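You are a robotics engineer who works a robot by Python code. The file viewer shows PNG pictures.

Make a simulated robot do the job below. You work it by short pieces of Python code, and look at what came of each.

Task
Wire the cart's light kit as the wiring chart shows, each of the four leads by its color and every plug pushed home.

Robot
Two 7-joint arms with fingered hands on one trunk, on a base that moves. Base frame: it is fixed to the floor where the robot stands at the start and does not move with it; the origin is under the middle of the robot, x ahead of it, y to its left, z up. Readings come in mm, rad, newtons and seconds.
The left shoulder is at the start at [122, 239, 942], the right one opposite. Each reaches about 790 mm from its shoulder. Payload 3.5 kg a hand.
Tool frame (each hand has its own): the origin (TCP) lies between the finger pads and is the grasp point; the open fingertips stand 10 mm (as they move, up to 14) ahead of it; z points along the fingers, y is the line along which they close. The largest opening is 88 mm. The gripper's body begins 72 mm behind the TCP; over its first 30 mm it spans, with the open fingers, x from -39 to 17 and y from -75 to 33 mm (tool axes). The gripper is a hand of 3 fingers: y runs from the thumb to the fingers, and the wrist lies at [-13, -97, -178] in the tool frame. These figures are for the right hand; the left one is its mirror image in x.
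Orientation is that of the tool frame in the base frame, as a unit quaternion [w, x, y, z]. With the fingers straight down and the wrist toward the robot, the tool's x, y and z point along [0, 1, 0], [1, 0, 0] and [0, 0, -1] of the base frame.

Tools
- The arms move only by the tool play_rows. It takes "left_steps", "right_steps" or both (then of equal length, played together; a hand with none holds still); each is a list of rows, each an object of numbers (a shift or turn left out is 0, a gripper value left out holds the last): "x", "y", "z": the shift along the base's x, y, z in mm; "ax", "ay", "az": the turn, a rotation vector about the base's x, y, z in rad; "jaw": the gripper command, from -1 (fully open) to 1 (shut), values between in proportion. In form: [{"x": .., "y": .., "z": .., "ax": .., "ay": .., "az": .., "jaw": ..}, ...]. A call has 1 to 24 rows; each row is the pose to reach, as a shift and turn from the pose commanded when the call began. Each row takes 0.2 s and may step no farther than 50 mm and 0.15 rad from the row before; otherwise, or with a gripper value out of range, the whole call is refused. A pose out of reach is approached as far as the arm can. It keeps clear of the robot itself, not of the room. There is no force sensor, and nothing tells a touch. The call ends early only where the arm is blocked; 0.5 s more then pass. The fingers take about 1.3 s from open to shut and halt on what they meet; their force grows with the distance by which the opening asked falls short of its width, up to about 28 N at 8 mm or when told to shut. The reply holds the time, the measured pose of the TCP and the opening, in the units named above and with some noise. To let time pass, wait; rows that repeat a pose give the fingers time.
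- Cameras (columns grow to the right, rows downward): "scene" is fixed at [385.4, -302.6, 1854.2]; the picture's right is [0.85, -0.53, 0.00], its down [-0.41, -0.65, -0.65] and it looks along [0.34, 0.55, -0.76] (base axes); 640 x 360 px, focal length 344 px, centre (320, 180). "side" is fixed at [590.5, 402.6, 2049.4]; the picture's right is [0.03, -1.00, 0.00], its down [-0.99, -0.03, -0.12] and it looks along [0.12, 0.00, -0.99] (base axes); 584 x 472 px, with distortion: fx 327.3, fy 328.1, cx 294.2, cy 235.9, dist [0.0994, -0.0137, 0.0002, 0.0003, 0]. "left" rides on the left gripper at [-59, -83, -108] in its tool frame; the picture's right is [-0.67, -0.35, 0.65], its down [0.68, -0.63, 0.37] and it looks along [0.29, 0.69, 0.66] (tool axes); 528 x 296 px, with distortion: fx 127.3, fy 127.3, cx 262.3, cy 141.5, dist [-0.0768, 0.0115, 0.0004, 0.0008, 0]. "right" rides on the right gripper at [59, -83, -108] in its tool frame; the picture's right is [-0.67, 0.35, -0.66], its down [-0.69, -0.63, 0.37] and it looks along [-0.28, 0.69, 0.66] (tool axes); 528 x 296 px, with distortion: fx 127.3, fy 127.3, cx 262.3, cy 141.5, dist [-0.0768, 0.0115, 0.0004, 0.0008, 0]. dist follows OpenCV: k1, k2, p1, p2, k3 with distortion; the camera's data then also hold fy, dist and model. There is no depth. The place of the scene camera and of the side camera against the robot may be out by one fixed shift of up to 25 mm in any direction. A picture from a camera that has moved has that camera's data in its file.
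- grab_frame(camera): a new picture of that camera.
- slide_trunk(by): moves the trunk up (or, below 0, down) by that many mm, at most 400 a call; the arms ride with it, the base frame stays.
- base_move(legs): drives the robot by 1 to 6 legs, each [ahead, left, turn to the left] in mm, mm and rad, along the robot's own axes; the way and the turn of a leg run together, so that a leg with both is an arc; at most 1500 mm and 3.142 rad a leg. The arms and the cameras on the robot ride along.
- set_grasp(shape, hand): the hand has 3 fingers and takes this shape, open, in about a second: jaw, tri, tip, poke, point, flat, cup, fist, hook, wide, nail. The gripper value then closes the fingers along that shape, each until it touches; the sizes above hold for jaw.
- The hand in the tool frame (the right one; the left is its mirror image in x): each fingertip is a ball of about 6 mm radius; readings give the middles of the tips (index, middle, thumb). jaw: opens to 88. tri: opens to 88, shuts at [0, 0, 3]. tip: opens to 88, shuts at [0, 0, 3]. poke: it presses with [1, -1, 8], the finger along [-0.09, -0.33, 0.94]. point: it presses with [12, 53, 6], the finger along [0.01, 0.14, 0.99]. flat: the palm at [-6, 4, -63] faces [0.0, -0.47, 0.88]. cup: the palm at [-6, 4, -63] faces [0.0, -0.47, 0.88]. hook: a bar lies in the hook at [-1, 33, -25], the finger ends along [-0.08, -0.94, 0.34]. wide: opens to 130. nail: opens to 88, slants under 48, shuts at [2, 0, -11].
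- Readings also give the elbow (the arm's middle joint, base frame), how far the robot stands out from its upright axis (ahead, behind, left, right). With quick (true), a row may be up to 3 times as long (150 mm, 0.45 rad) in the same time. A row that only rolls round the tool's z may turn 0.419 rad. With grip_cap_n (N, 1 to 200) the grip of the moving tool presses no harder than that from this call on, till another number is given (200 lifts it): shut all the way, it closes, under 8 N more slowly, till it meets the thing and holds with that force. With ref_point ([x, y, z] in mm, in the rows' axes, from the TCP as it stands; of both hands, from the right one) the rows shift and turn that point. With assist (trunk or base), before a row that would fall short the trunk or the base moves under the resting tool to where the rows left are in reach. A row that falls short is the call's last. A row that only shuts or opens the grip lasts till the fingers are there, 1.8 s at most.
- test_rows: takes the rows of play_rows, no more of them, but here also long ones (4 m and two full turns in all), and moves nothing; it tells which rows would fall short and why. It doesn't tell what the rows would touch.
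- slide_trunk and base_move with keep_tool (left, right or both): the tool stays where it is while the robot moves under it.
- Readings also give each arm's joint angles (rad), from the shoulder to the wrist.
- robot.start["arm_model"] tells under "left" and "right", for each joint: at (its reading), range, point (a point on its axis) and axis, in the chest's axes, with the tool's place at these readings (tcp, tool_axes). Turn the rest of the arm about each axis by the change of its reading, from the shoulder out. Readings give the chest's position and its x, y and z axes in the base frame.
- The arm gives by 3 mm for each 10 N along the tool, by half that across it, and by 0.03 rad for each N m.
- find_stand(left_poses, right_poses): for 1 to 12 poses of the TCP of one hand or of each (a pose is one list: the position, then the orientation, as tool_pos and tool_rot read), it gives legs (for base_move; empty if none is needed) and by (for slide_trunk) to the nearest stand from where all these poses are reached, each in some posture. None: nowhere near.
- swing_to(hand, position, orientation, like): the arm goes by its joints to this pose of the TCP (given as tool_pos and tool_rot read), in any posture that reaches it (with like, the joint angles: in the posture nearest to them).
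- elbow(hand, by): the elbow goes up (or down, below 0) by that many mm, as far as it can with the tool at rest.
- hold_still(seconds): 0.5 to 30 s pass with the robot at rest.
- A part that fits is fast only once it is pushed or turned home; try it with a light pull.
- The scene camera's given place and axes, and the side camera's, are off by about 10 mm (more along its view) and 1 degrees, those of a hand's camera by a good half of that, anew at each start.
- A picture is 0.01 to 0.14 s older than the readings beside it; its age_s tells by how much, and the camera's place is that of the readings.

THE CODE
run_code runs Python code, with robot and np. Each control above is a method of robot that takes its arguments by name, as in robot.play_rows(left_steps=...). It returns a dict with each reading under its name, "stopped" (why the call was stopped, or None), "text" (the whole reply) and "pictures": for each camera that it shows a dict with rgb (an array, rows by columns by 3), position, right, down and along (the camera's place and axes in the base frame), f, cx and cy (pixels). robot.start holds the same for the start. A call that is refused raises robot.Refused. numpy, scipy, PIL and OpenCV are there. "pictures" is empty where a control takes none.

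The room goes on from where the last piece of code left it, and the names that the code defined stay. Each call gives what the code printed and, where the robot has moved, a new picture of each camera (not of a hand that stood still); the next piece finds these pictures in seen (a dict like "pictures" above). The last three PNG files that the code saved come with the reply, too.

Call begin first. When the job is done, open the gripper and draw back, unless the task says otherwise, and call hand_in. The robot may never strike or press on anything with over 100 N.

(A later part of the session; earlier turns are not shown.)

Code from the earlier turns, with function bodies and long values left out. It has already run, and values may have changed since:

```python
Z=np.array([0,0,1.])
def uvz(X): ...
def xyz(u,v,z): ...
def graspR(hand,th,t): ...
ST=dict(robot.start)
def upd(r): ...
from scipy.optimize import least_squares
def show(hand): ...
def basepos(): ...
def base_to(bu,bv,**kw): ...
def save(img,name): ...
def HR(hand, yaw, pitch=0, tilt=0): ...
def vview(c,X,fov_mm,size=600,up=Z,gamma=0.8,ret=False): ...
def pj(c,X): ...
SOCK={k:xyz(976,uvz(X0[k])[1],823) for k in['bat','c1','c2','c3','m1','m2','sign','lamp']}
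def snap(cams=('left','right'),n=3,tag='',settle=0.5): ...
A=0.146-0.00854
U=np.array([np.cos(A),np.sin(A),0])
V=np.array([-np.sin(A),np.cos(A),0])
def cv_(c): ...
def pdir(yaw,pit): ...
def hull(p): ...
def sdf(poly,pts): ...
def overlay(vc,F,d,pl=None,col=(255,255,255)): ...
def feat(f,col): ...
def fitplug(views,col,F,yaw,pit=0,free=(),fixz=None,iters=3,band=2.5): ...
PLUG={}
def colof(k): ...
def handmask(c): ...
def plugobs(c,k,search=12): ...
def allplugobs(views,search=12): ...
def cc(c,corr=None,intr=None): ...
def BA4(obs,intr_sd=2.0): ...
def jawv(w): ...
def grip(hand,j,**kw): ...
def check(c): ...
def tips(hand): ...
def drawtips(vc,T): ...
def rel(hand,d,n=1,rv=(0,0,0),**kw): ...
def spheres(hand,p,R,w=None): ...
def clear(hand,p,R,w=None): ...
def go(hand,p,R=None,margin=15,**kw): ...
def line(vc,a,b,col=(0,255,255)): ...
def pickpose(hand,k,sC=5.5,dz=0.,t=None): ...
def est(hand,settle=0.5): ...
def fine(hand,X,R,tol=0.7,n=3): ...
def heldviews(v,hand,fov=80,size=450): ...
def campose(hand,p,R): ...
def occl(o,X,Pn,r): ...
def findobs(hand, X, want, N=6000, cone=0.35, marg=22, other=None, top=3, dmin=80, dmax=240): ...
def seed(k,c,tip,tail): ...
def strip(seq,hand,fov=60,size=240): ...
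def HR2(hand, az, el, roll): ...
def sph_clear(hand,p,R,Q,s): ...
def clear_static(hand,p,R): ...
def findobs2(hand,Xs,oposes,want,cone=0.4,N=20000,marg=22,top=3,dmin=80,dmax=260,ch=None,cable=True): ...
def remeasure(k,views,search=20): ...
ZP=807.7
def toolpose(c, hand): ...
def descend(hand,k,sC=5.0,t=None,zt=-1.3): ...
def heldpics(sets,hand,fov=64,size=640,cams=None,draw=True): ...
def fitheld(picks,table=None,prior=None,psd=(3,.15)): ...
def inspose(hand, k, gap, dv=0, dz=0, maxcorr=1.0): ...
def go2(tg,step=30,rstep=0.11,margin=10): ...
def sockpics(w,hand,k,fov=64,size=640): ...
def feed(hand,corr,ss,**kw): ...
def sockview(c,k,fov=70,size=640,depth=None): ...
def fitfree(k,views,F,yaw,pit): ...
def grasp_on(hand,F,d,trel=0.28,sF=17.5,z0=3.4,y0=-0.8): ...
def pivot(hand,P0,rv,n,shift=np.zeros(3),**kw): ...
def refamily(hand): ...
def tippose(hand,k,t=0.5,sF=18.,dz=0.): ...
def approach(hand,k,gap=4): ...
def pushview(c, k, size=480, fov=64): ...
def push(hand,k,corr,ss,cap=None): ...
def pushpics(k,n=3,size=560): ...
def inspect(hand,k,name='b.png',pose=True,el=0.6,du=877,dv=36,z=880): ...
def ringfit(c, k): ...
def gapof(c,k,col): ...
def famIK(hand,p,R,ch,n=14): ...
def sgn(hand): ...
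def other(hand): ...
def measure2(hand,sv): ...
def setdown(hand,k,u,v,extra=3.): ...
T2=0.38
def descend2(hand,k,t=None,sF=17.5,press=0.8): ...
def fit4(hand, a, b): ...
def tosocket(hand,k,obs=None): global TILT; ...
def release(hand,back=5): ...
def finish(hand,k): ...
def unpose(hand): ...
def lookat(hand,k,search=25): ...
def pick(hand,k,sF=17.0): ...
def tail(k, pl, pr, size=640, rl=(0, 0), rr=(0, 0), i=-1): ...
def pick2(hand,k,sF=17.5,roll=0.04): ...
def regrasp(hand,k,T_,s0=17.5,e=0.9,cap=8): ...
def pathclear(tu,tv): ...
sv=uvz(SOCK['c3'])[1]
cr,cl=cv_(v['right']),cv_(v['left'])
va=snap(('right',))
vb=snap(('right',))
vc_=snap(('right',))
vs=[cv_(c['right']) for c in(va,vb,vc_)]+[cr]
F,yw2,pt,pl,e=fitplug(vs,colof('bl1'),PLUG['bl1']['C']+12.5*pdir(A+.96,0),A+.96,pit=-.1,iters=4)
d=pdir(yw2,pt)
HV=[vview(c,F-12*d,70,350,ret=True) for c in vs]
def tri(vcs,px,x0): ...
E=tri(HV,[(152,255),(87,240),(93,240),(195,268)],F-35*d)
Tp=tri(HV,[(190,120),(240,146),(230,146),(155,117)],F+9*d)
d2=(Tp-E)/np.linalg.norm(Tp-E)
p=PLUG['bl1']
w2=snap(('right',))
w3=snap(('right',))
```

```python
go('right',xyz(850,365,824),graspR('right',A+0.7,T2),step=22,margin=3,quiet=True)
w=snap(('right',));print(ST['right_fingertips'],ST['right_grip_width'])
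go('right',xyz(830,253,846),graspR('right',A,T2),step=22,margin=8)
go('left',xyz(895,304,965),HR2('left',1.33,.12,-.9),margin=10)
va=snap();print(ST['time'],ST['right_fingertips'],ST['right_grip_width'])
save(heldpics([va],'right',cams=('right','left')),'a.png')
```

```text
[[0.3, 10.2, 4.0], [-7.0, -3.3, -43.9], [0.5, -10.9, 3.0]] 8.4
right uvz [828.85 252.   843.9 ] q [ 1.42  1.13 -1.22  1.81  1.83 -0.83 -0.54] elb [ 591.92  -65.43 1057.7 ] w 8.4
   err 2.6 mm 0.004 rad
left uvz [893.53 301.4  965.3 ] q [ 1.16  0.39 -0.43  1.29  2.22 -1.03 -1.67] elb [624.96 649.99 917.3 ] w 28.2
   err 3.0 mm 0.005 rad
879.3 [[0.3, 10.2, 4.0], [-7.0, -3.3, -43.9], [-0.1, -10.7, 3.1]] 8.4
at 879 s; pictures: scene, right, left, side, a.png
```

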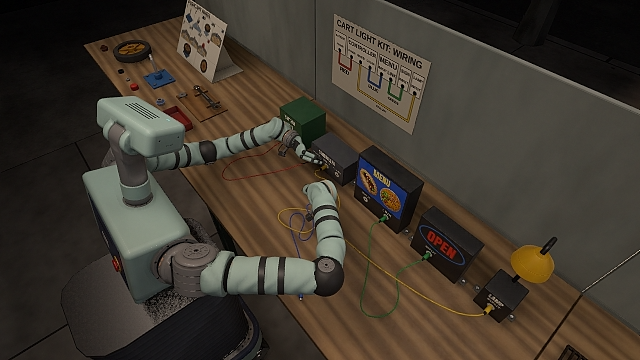

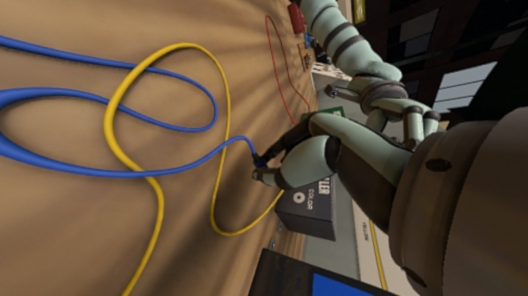

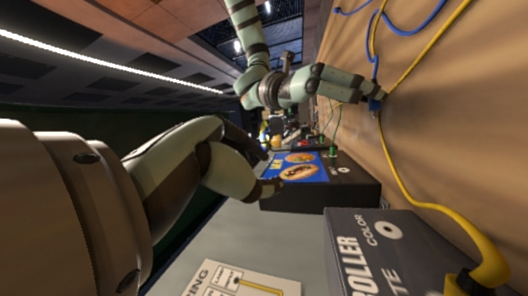

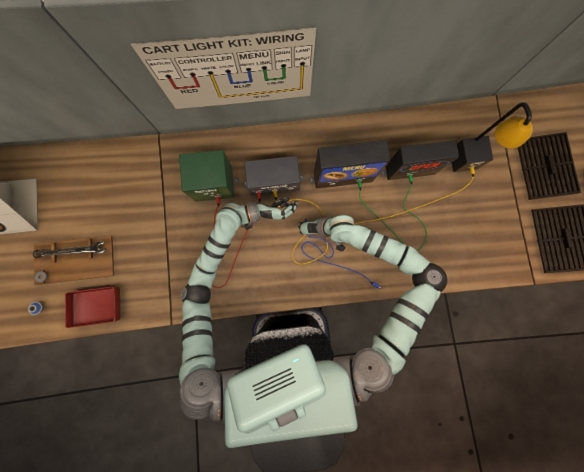

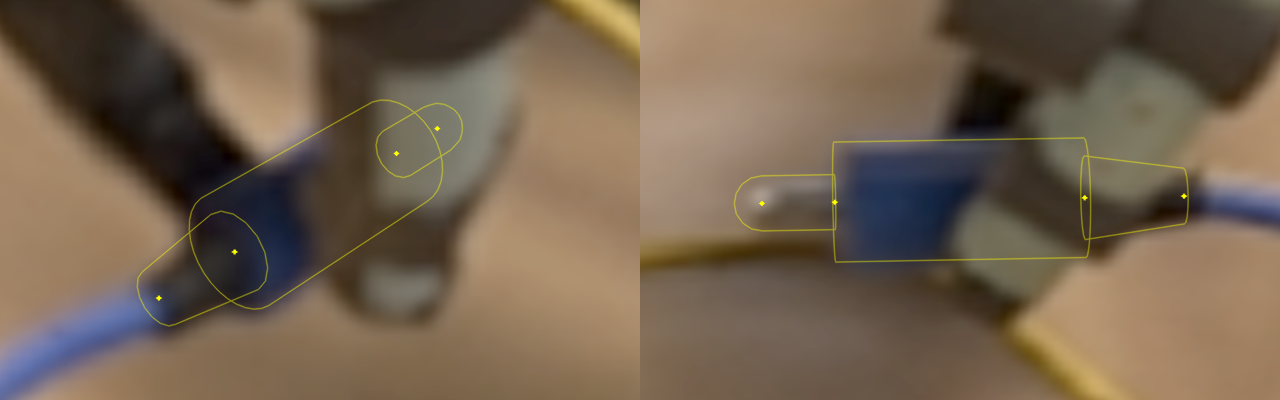

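```python
va,vb=measure2('right',sv)
```

```text
881.7 8.4 [[0.3, 10.2, 4.0], [-7.0, -3.3, -43.9], [-0.1, -10.7, 3.1]]
right uvz [795.31 282.49 855.9 ] q [ 1.41  1.04 -1.12  1.73  2.28 -1.13 -1.07] elb [ 603.14  -47.8  1040.6 ] w 8.4
left uvz [893.73 301.38 965.1 ] q [ 1.16  0.39 -0.43  1.29  2.22 -1.03 -1.67] elb [624.96 649.99 917.3 ] w 28.2
at 882 s; pictures: scene, right, side, a.png
```

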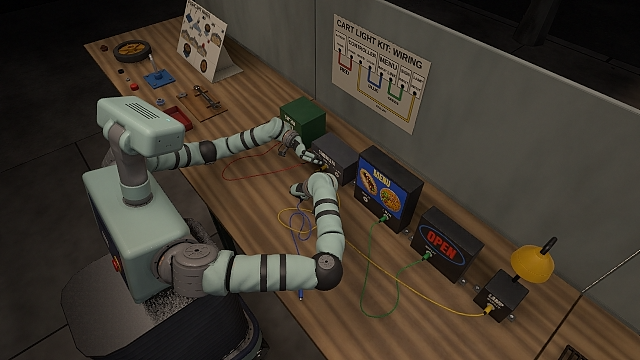

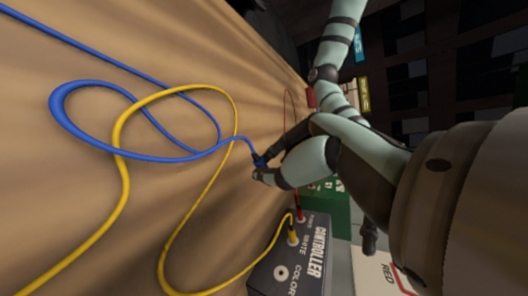

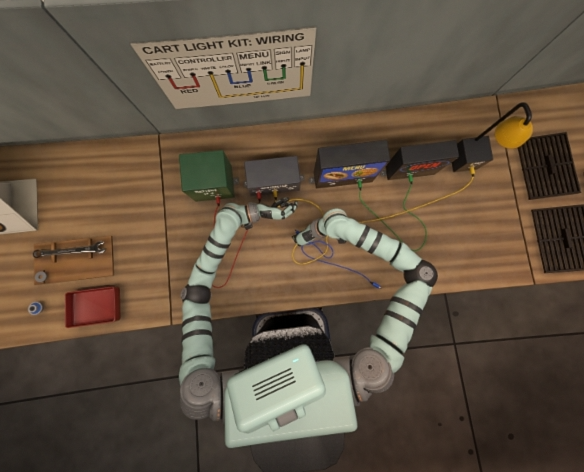

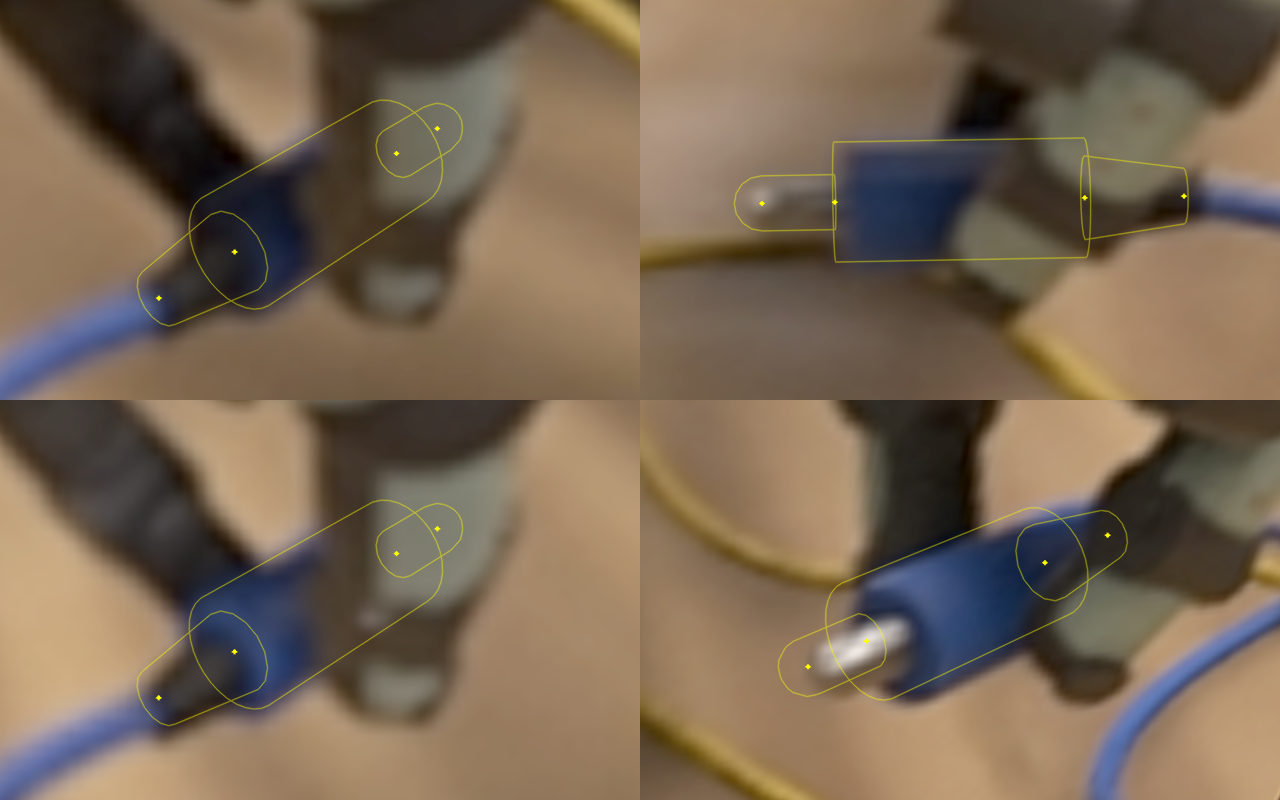

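```python
fit4('right',[(160,304),(232,252),(770,204),(843,203),(1198,195)],[(160,705),(232,654),(833,664),(892,637)])
Xi,Ri=inspose('right','c3',-16);print(clear('right',Xi-16*U,Ri))
tosocket('right','c3');print(ST['right_fingertips'])
```

```text
F [-14.12   1.66   7.79] d [-0.934, 0.083, 0.348] sd [0.35 0.56 0.32 0.02 0.02] res [-0.12  0.19 -0.38  0.21  0.02  0.29  0.13  0.01 -0.81 -0.38 -0.14  0.06 -0.39 -0.01  0.13 -0.22 -0.7  -0.07  0.21  0.65 -0.37  0.15 -0.55]
(5.033608077345857, 'hand')
[919.09 294.09 847.66] [-0.    0.02 -0.08]
left uvz [858.09 380.2  949.8 ] q [ 1.14  0.53 -0.36  1.31  2.49 -1.62 -2.03] elb [618.78 692.85 922.8 ] w 28.2
right uvz [835.83 269.61 852.9 ] q [ 1.51  1.1  -1.29  1.81  1.75 -0.83 -0.35] elb [ 604.98  -51.28 1065.4 ] w 8.4
right uvz [923.44 295.75 846.5 ] q [ 1.54  0.83 -1.23  1.32  1.96 -0.94 -0.63] elb [ 647.54   14.81 1044.8 ] w 8.4
   err 2.4 mm 0.006 rad
887.0 8.4
right uvz [938.76 296.36 849.1 ] q [ 1.55  0.78 -1.22  1.22  2.02 -0.96 -0.71] elb [ 649.7    28.24 1043.9 ] w 8.4
tip-socket [-5.25  0.42  1.23] dir [ 1.    0.01 -0.  ]
[[0.3, 10.2, 4.0], [-7.0, -3.3, -43.9], [-0.1, -10.7, 3.1]]
at 887 s; pictures: scene, right, left, side, a.png
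```

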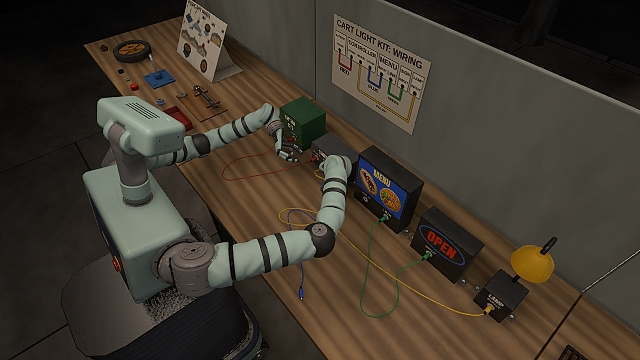

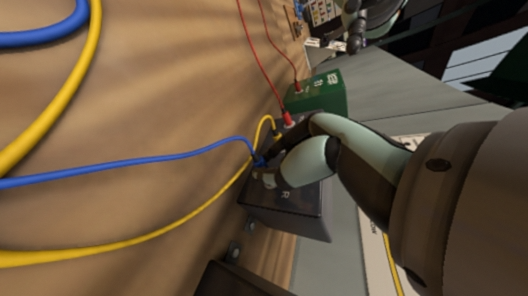

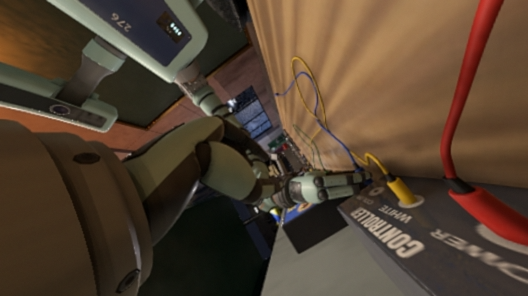

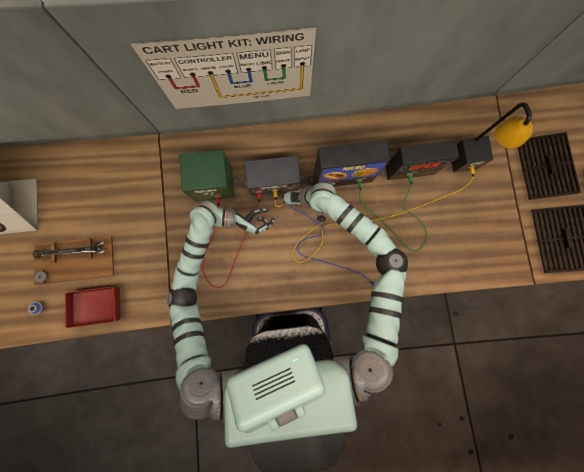

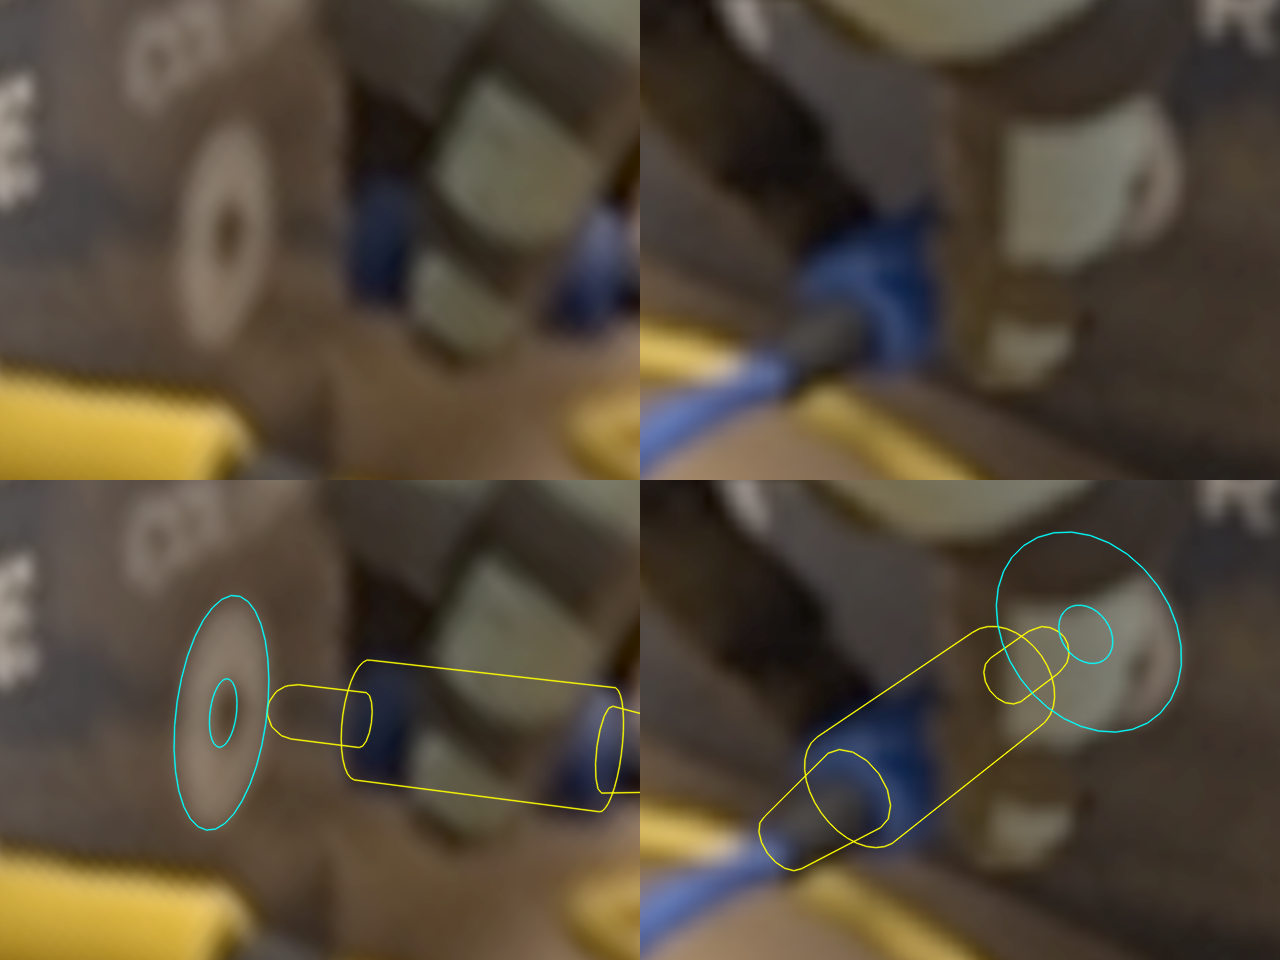

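```python
push('right','c3',-0.3*V-1.0*Z,(0,0,3,6,8,9.5),cap=4)
pushpics('c3',1,640)
```

```text
t 889.2 cum 9.5 tip [ 3.99 -0.87  0.22] w 9.4 [0.5, 11.3, 2.6] [0.2, -9.5, 2.9] chest 46.3
at 889 s; pictures: scene, right, side, a.png
```

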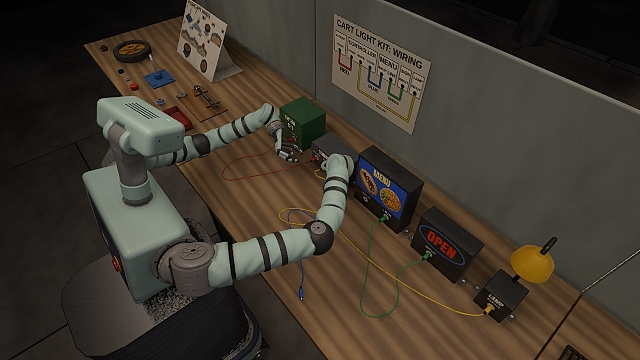

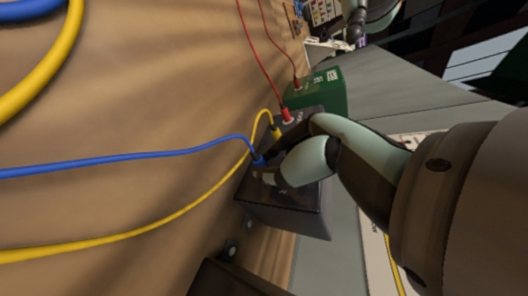

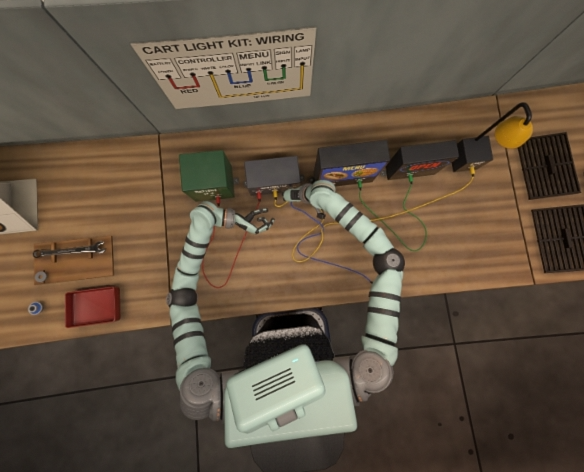

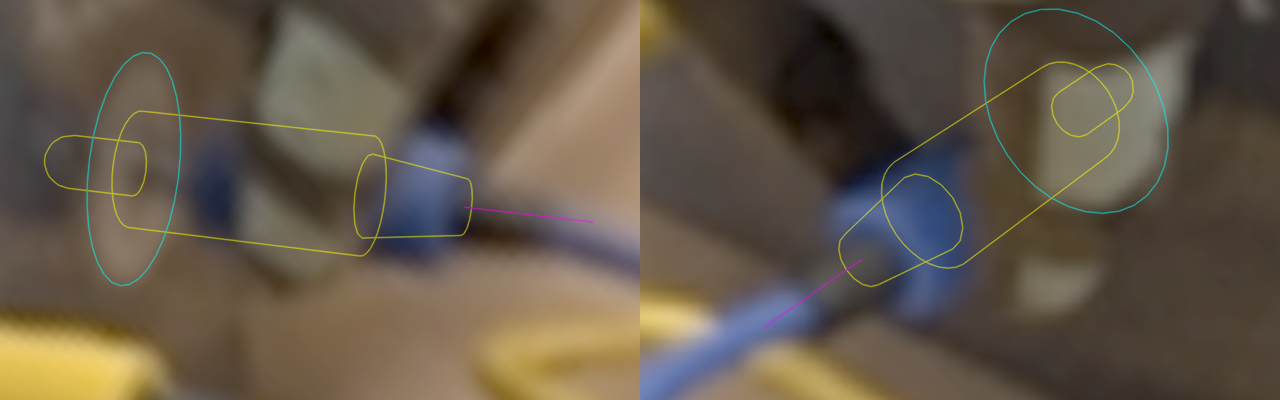

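```python
T_=tail('c3',(540,222),(172,305),rl=(2,2),rr=(0,0))
corr=-(T_[1]*V)*0.5-0.3*V-0.3*T_[2]*Z-0.3*Z;print(uvz(corr))
push('right','c3',corr,(0,1.5,3.5),cap=10);pushpics('c3',1,640)
```

```text
tail uvz [-42.4  -0.5  -0.7] res [-0. -0. -0.  0.]
[-0.   -0.03 -0.09]
t 890.5 cum 13.0 tip [5.37 1.82 0.6 ] w 8.1 [0.3, 11.3, 4.3] [1.1, -9.2, 1.7] chest 44.9
at 891 s; pictures: scene, side, a.png
```

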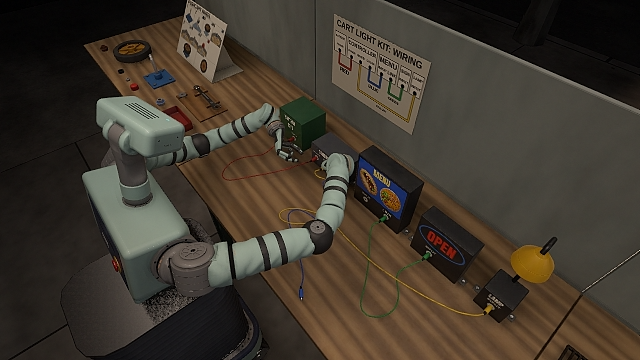

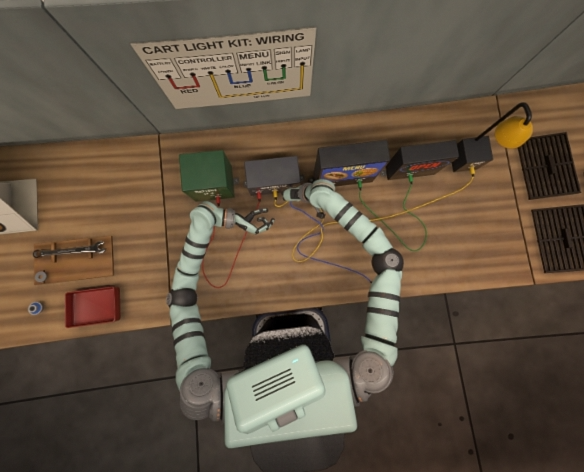

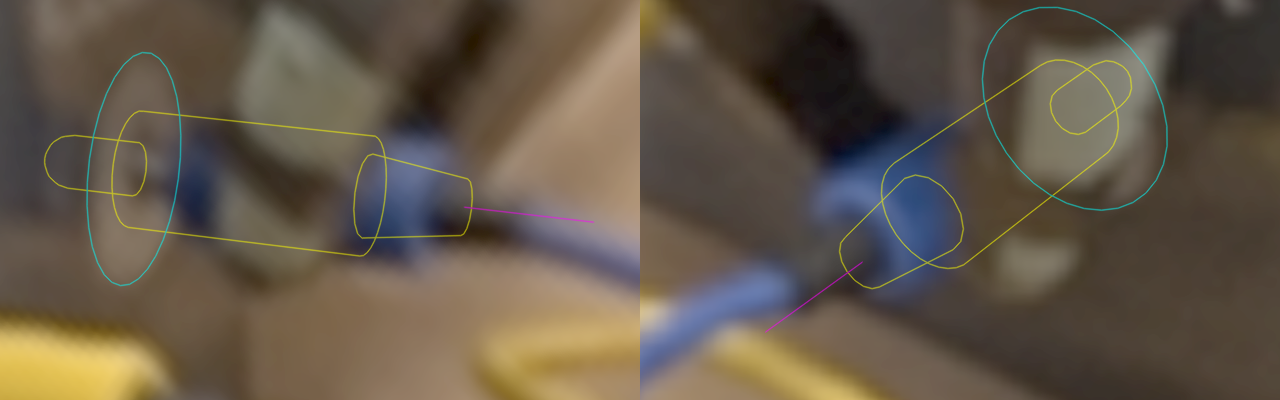

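```python
T_=tail('c3',(520,215),(150,282),rl=(2,2),rr=(-3,-3))
corr=-(T_[1]*V)*0.7-0.4*V-0.5*T_[2]*Z-0.5*Z;print(uvz(corr))
push('right','c3',corr,(0,1.5,3.5),cap=16);pushpics('c3',1,640)
```

```text
tail uvz [-41.5   2.4   0.5] res [ 3.  4.  2. -4.]
[ 0.   -2.06 -0.77]
t 892.0 cum 16.5 tip [ 7.78 -0.93  0.48] w 7.7 [0.0, 9.2, 2.8] [1.1, -9.2, 1.7] chest 43.0
at 892 s; pictures: scene, side, a.png
```

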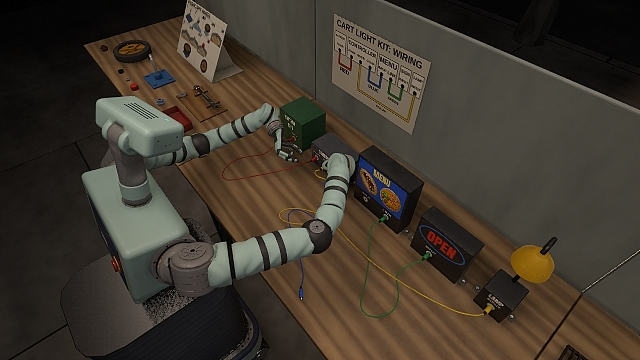

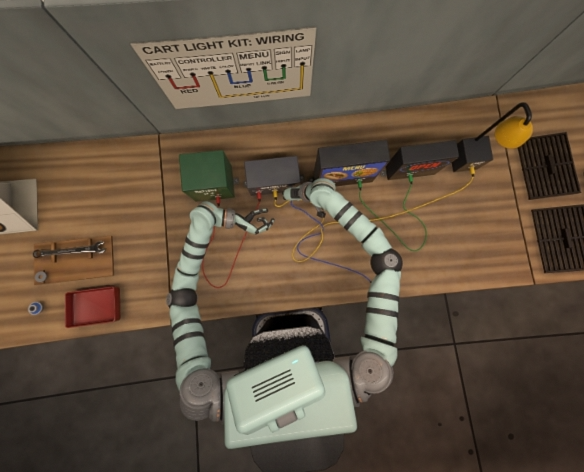

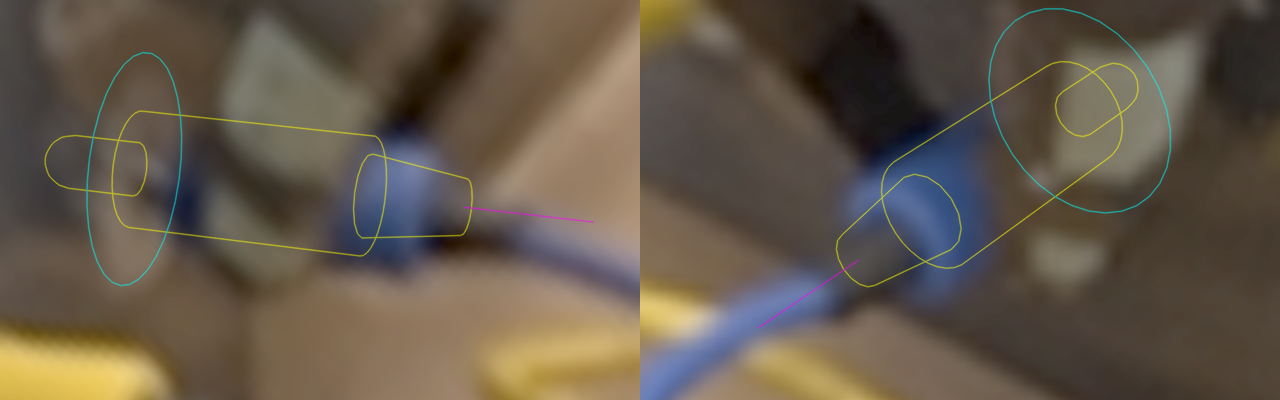

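```python
T_=tail('c3',(505,230),(195,288),rl=(0,8),rr=(0,0))
corr=-(T_[1]*V)*0.4-0.4*V-0.2*T_[2]*Z-0.4*Z;print(uvz(corr))
push('right','c3',corr,(2,4),cap=22);pushpics('c3',1,640)
```

```text
tail uvz [-38.9  -0.5  -1.1] res [-2. -2. -1.  2.]
[-0.   -0.21 -0.19]
t 893.1 cum 20.5 tip [12.58 -1.18 -0.53] w 7.0 [0.8, 10.2, 3.6] [0.0, -8.2, 2.1] chest 42.7
at 893 s; pictures: scene, right, side, a.png
```

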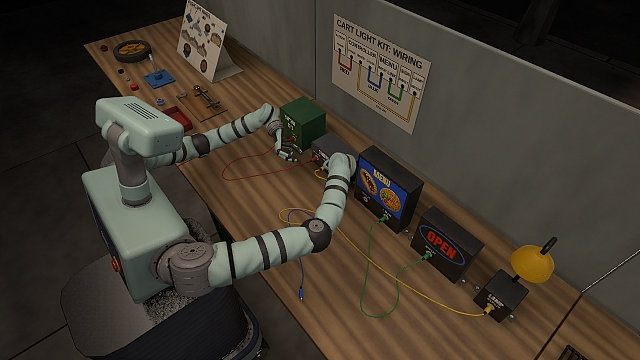

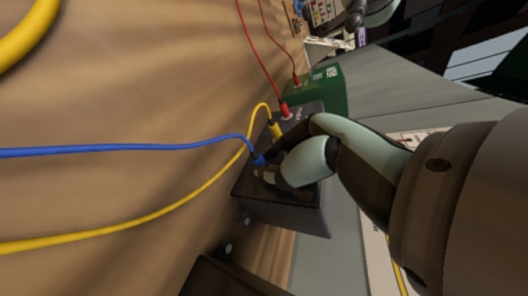

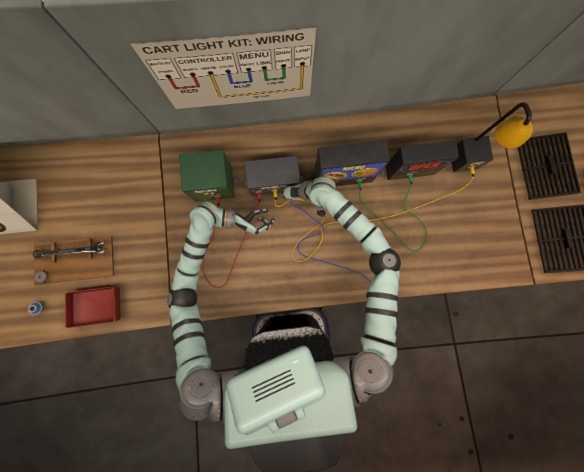

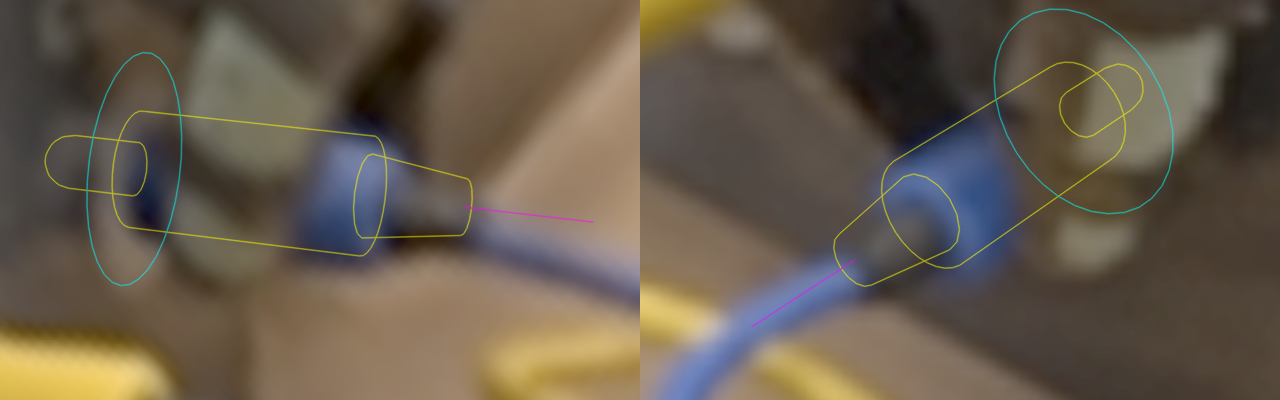

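```python
push('right','c3',0*Z,(1.2,2.5),cap=22)
finish('right','c3')
```

```text
t 894.3 cum 23.0 tip [13.12 -0.75  0.21] w 7.1 [0.9, 10.4, 3.8] [0.0, -8.2, 2.1] chest 43.9
right w 24.1 [[0.2, 17.7, 3.3], [-7.2, -1.9, -42.1], [0.1, -17.5, 1.5]]
right uvz [829.04 157.08 932.2 ] q [ 1.65  1.44 -1.31  1.98  1.72 -0.94  0.17] elb [ 540.72 -108.62 1130.8 ] w 21.9
   err 3.4 mm 0.009 rad
left uvz [877.43 258.   878.4 ] q [ 1.48  0.2  -0.57  0.74  2.25 -1.73 -2.2 ] elb [654.03 563.09 982.4 ] w 28.2
   err 1.7 mm 0.009 rad
cam [-50.56 101.81  60.23]
c3 ring shift [ 0.25 -0.68] 46 -1.15 edges [-35.85 -25.23   2.73] cam [-58.03  97.13  60.74]
at 902 s; pictures: scene, right, left, side, a.png, b.png
```

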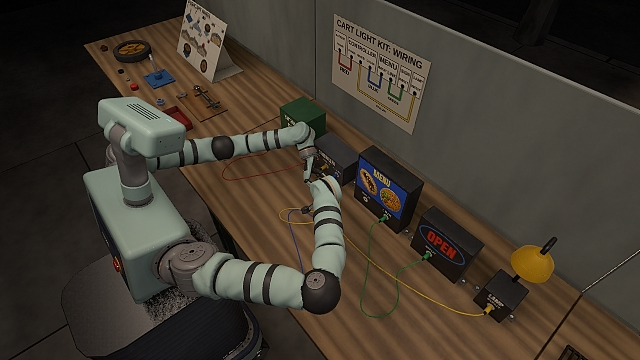

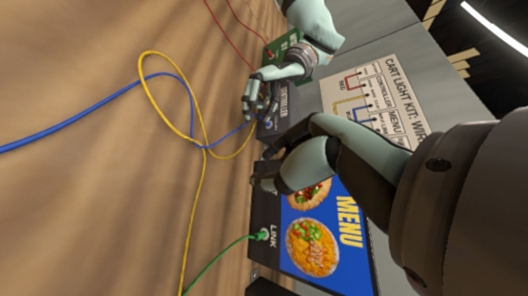

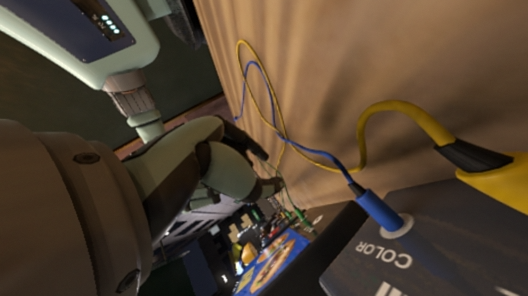

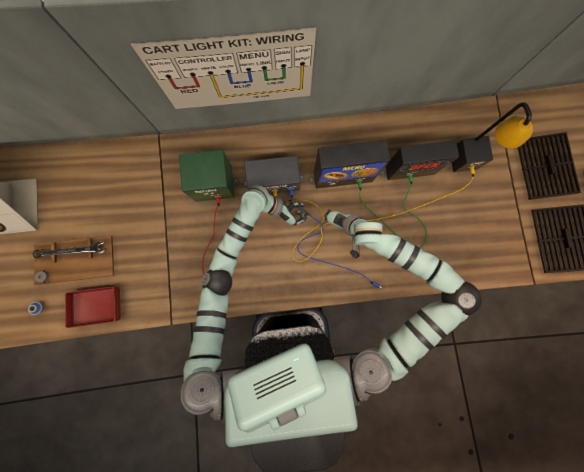

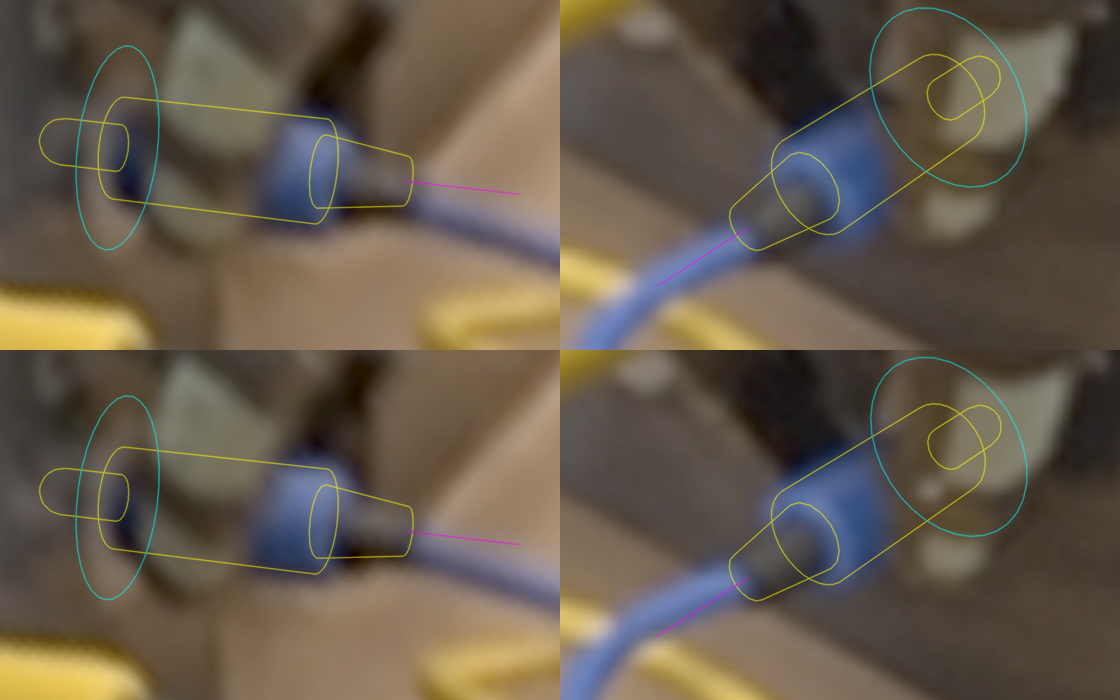

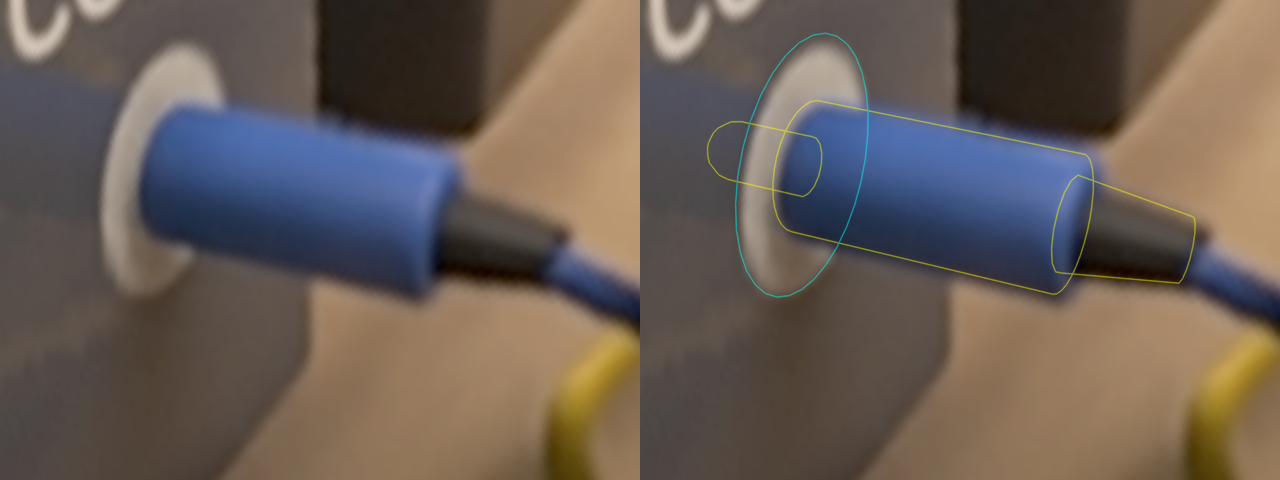

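```python
bu,bv,_=basepos()
go('left',xyz(850,bv-20,965),HR2('left',1.5,0.3,-1.2))
go('right',xyz(bu+520,bv-250,945),HR('right',1.0,0.0,0.3))
go('left',xyz(bu+635,bv-66,965),HR2('left',1.33,.12,-.9))
print(pathclear(128,235));base_to(128,235);show('left');show('right')
v=snap();X0=xyz(590,25,806);HV=[vview(cv_(v[h]),X0,160,600,ret=True) for h in('right','left')];save(np.hstack([vc['rgb'] for vc in HV]),'a.png')
```

```text
left uvz [848.94 351.99 966.6 ] q [ 1.16  0.55 -0.43  1.46  2.32 -1.36 -1.69] elb [623.22 695.06 926.2 ] w 28.2
   err 3.5 mm 0.006 rad
right uvz [783.8  119.02 943.1 ] q [ 1.61  1.65 -1.28  2.13  1.81 -0.9   0.08] elb [ 482.51 -134.59 1142.8 ] w 21.9
   err 2.2 mm 0.007 rad
left uvz [899.29 302.93 965.6 ] q [ 1.17  0.37 -0.4   1.28  2.18 -1.06 -1.64] elb [623.08 641.47 909.7 ] w 28.2
   err 0.9 mm 0.005 rad
{'left': np.float64(64.5), 'right': np.float64(122.2)}
base [126.25 237.64  -0.  ]
left uvz [760.84 169.75 965.8 ] q [ 1.17  0.37 -0.39  1.28  2.18 -1.06 -1.64] elb [486.22 507.46 912.  ] w 28.2
right uvz [648.67 -14.93 943.6 ] q [ 1.62  1.65 -1.28  2.12  1.83 -0.92  0.08] elb [ 346.46 -267.9  1142.6 ] w 21.9
at 908 s; pictures: scene, right, left, side, a.png
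```

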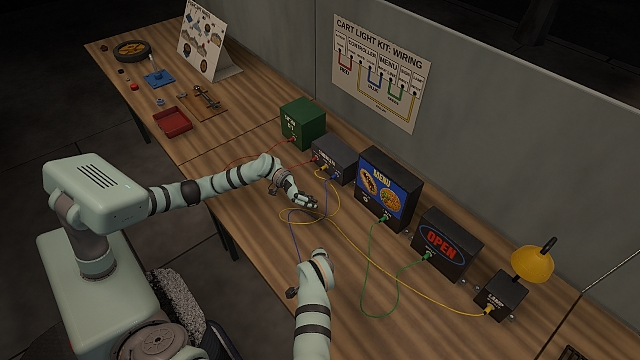

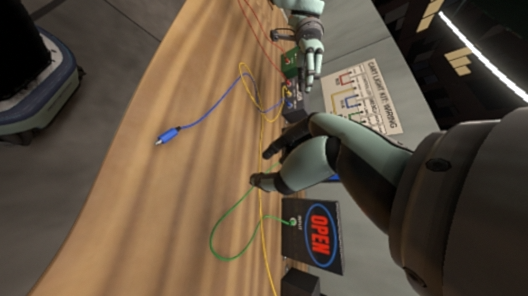

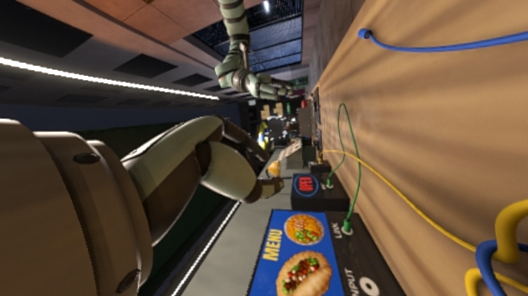

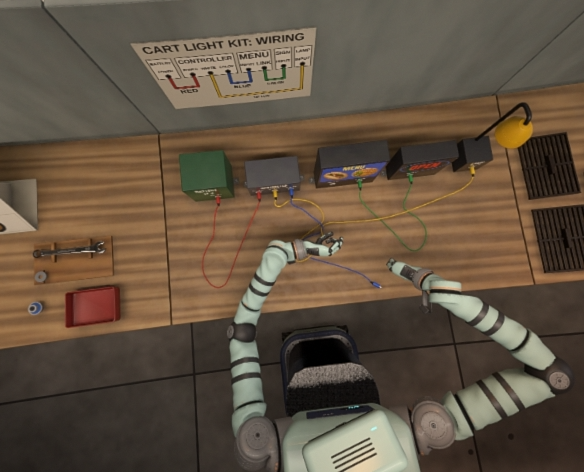

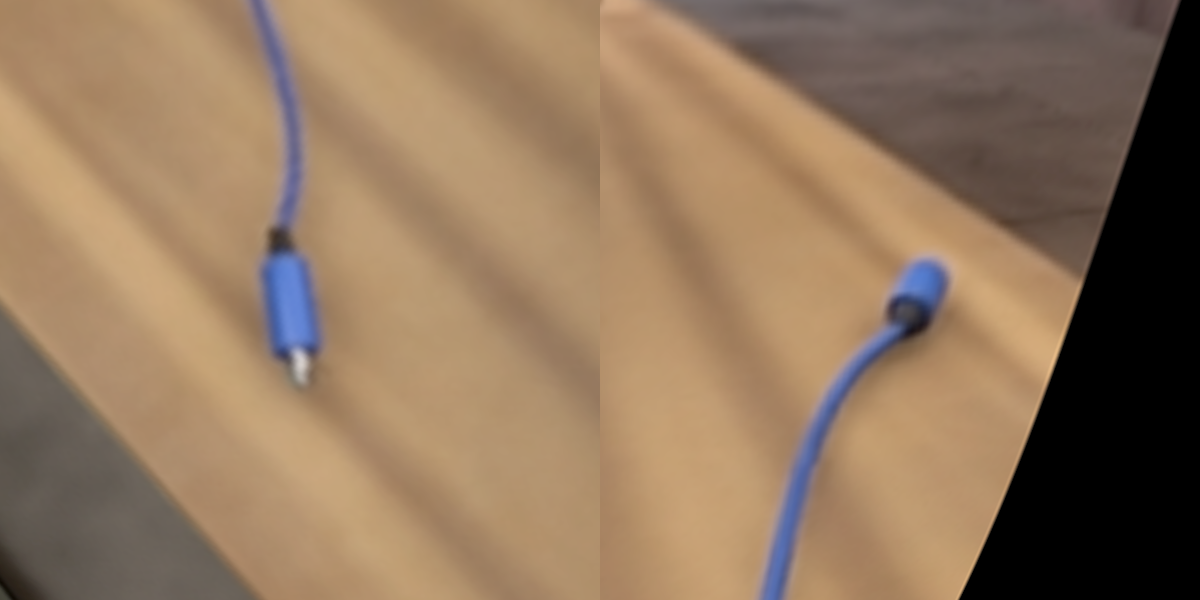

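```python
v=lookat('right','bl2',30);show('right')
```

```text
right uvz [592.13  27.32 855.8 ] q [ 1.94  0.97 -1.76  2.13  2.04 -2.22  2.84] elb [ 494.6  -127.48 1148.6 ] w 21.9
   err 1.6 mm 0.005 rad
bl2 2 views [586.62  24.5  807.7 ] yaw -2.163 e 0.18 moved [-1.47  0.05 -1.33] 0.026
right uvz [592.24  27.41 856.  ] q [ 1.94  0.97 -1.76  2.13  2.04 -2.22  2.84] elb [ 494.6  -127.48 1148.6 ] w 21.9
at 913 s; pictures: scene, right, side, a.png
```

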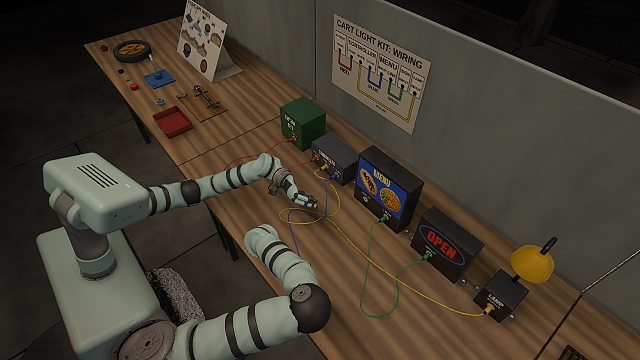

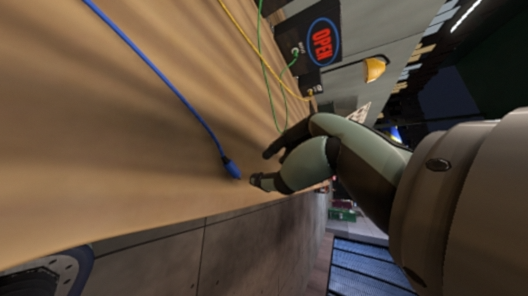

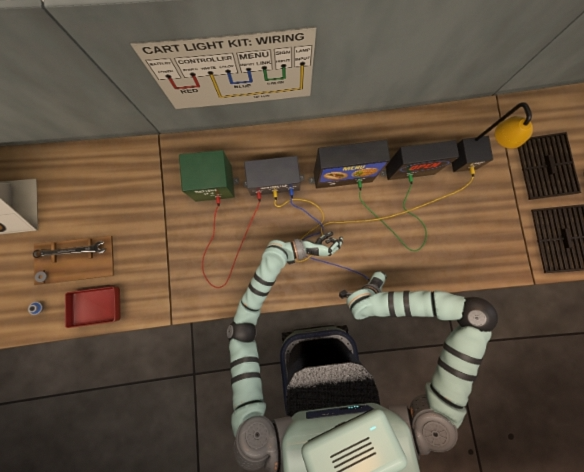

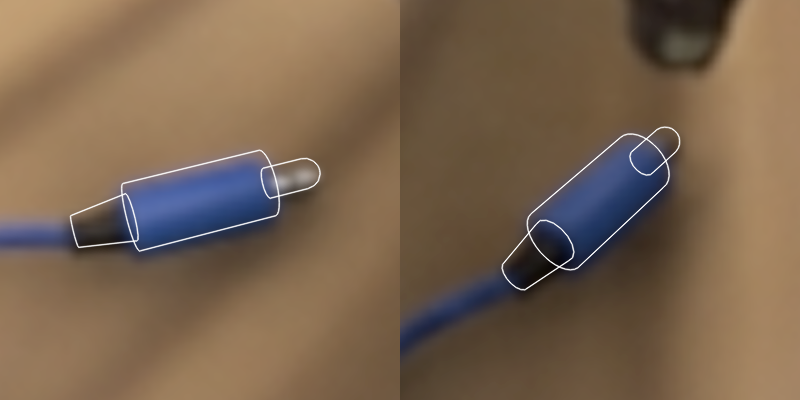

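```python
save(pick2('right','bl2',sF=17.5),'a.png');show('right')
```

```text
fine 1 [0.86 0.74 0.31] [-3.71 -0.53 -2.43]
fine 2 [-0.77  0.75 -0.01] [ 8.58  1.89 -2.96]
at [ 1.1  -0.47  0.57] [807.33 848.99 808.93]
right w 8.1 [[0.0, 10.7, 3.6], [-7.7, -2.8, -41.5], [-1.8, -10.9, 3.4]]
[np.float64(807.8), np.float64(851.9), np.float64(808.4)] [[0.0, 10.7, 3.6], [-7.7, -2.8, -41.5], [-1.5, -11.2, 2.6]] 8.5
925.4 [[-0.4, 10.5, 4.1], [-6.5, -2.7, -43.5], [-0.3, -10.9, 2.9]] 7.7
right uvz [590.47  27.75 824.3 ] q [ 1.89  0.92 -1.82  2.13  1.92 -2.2   2.89] elb [ 504.72 -119.29 1128.4 ] w 7.7
at 925 s; pictures: scene, right, side, a.png
```

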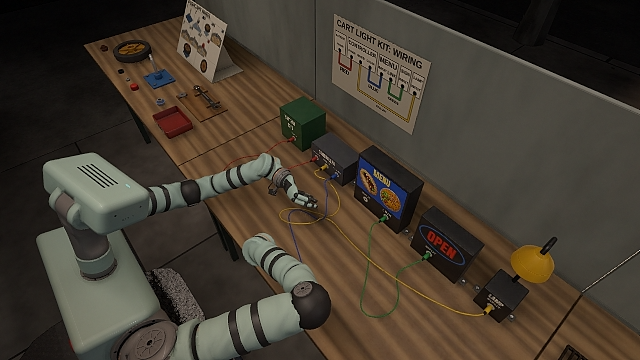

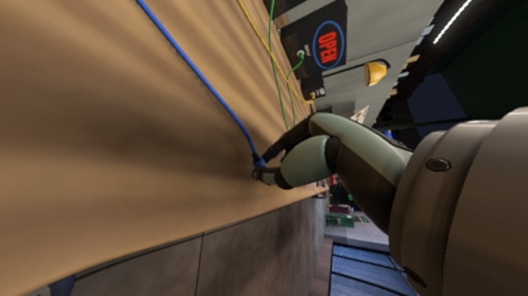

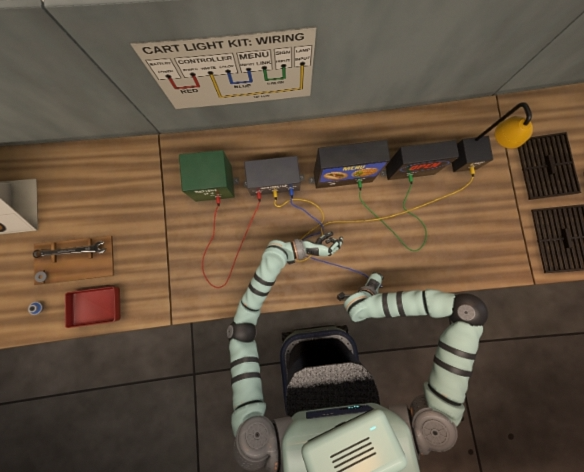

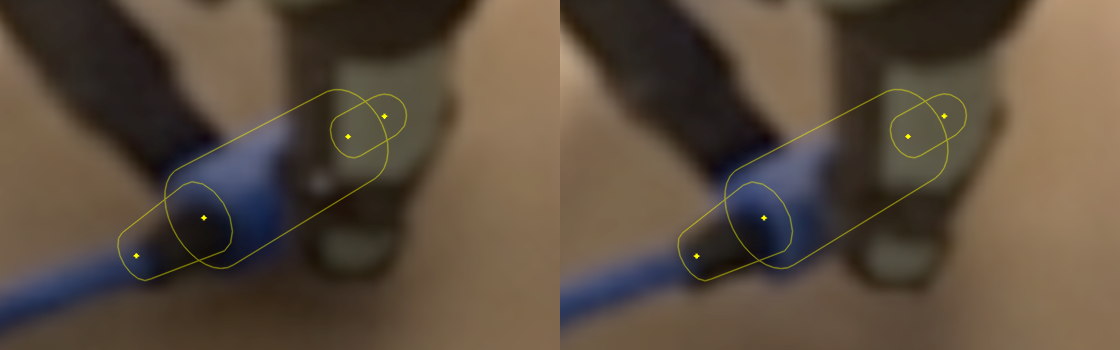

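```python
bu,bv,_=basepos();sv=uvz(SOCK['m1'])[1]
go('right',xyz(625,15,826),graspR('right',A-1.3,T2),step=22,rstep=.12,margin=4,quiet=True)
go('right',xyz(665,50,828),graspR('right',A-0.6,T2),step=22,rstep=.12,margin=4,quiet=True)
go('right',xyz(bu+560,bv-140,830),graspR('right',A,T2),step=22,rstep=.12,margin=4)
pc=pathclear(260,sv+76);print(ST['right_fingertips'],pc);assert pc['left']>12
base_to(260,sv+76);va=snap();print(ST['time'],ST['right_fingertips'],ST['right_grip_width']);show('right');show('left')
save(heldpics([va],'right',cams=('right','left')),'a.png')
```

```text
right uvz [685.7   99.48 830.2 ] q [ 1.68  1.22 -1.62  1.85  1.96 -0.55 -0.73] elb [ 451.97 -202.85 1107.6 ] w 7.5
   err 1.9 mm 0.006 rad
[[1.0, 11.5, 4.3], [-6.9, -3.3, -44.5], [-1.6, -11.8, 2.9]] {'left': np.float64(56.5), 'right': np.float64(8.6)}
base [255.09 215.18  -0.  ]
933.0 [[1.0, 11.5, 4.3], [-6.9, -3.3, -44.5], [-1.6, -11.8, 2.9]] 7.5
right uvz [817.33  76.02 830.6 ] q [ 1.68  1.22 -1.62  1.85  1.95 -0.55 -0.73] elb [ 582.63 -225.97 1105.7 ] w 7.5
left uvz [892.23 147.53 965.7 ] q [ 1.17  0.37 -0.4   1.29  2.18 -1.06 -1.63] elb [617.59 485.76 909.6 ] w 28.2
at 933 s; pictures: scene, right, left, side, a.png
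```

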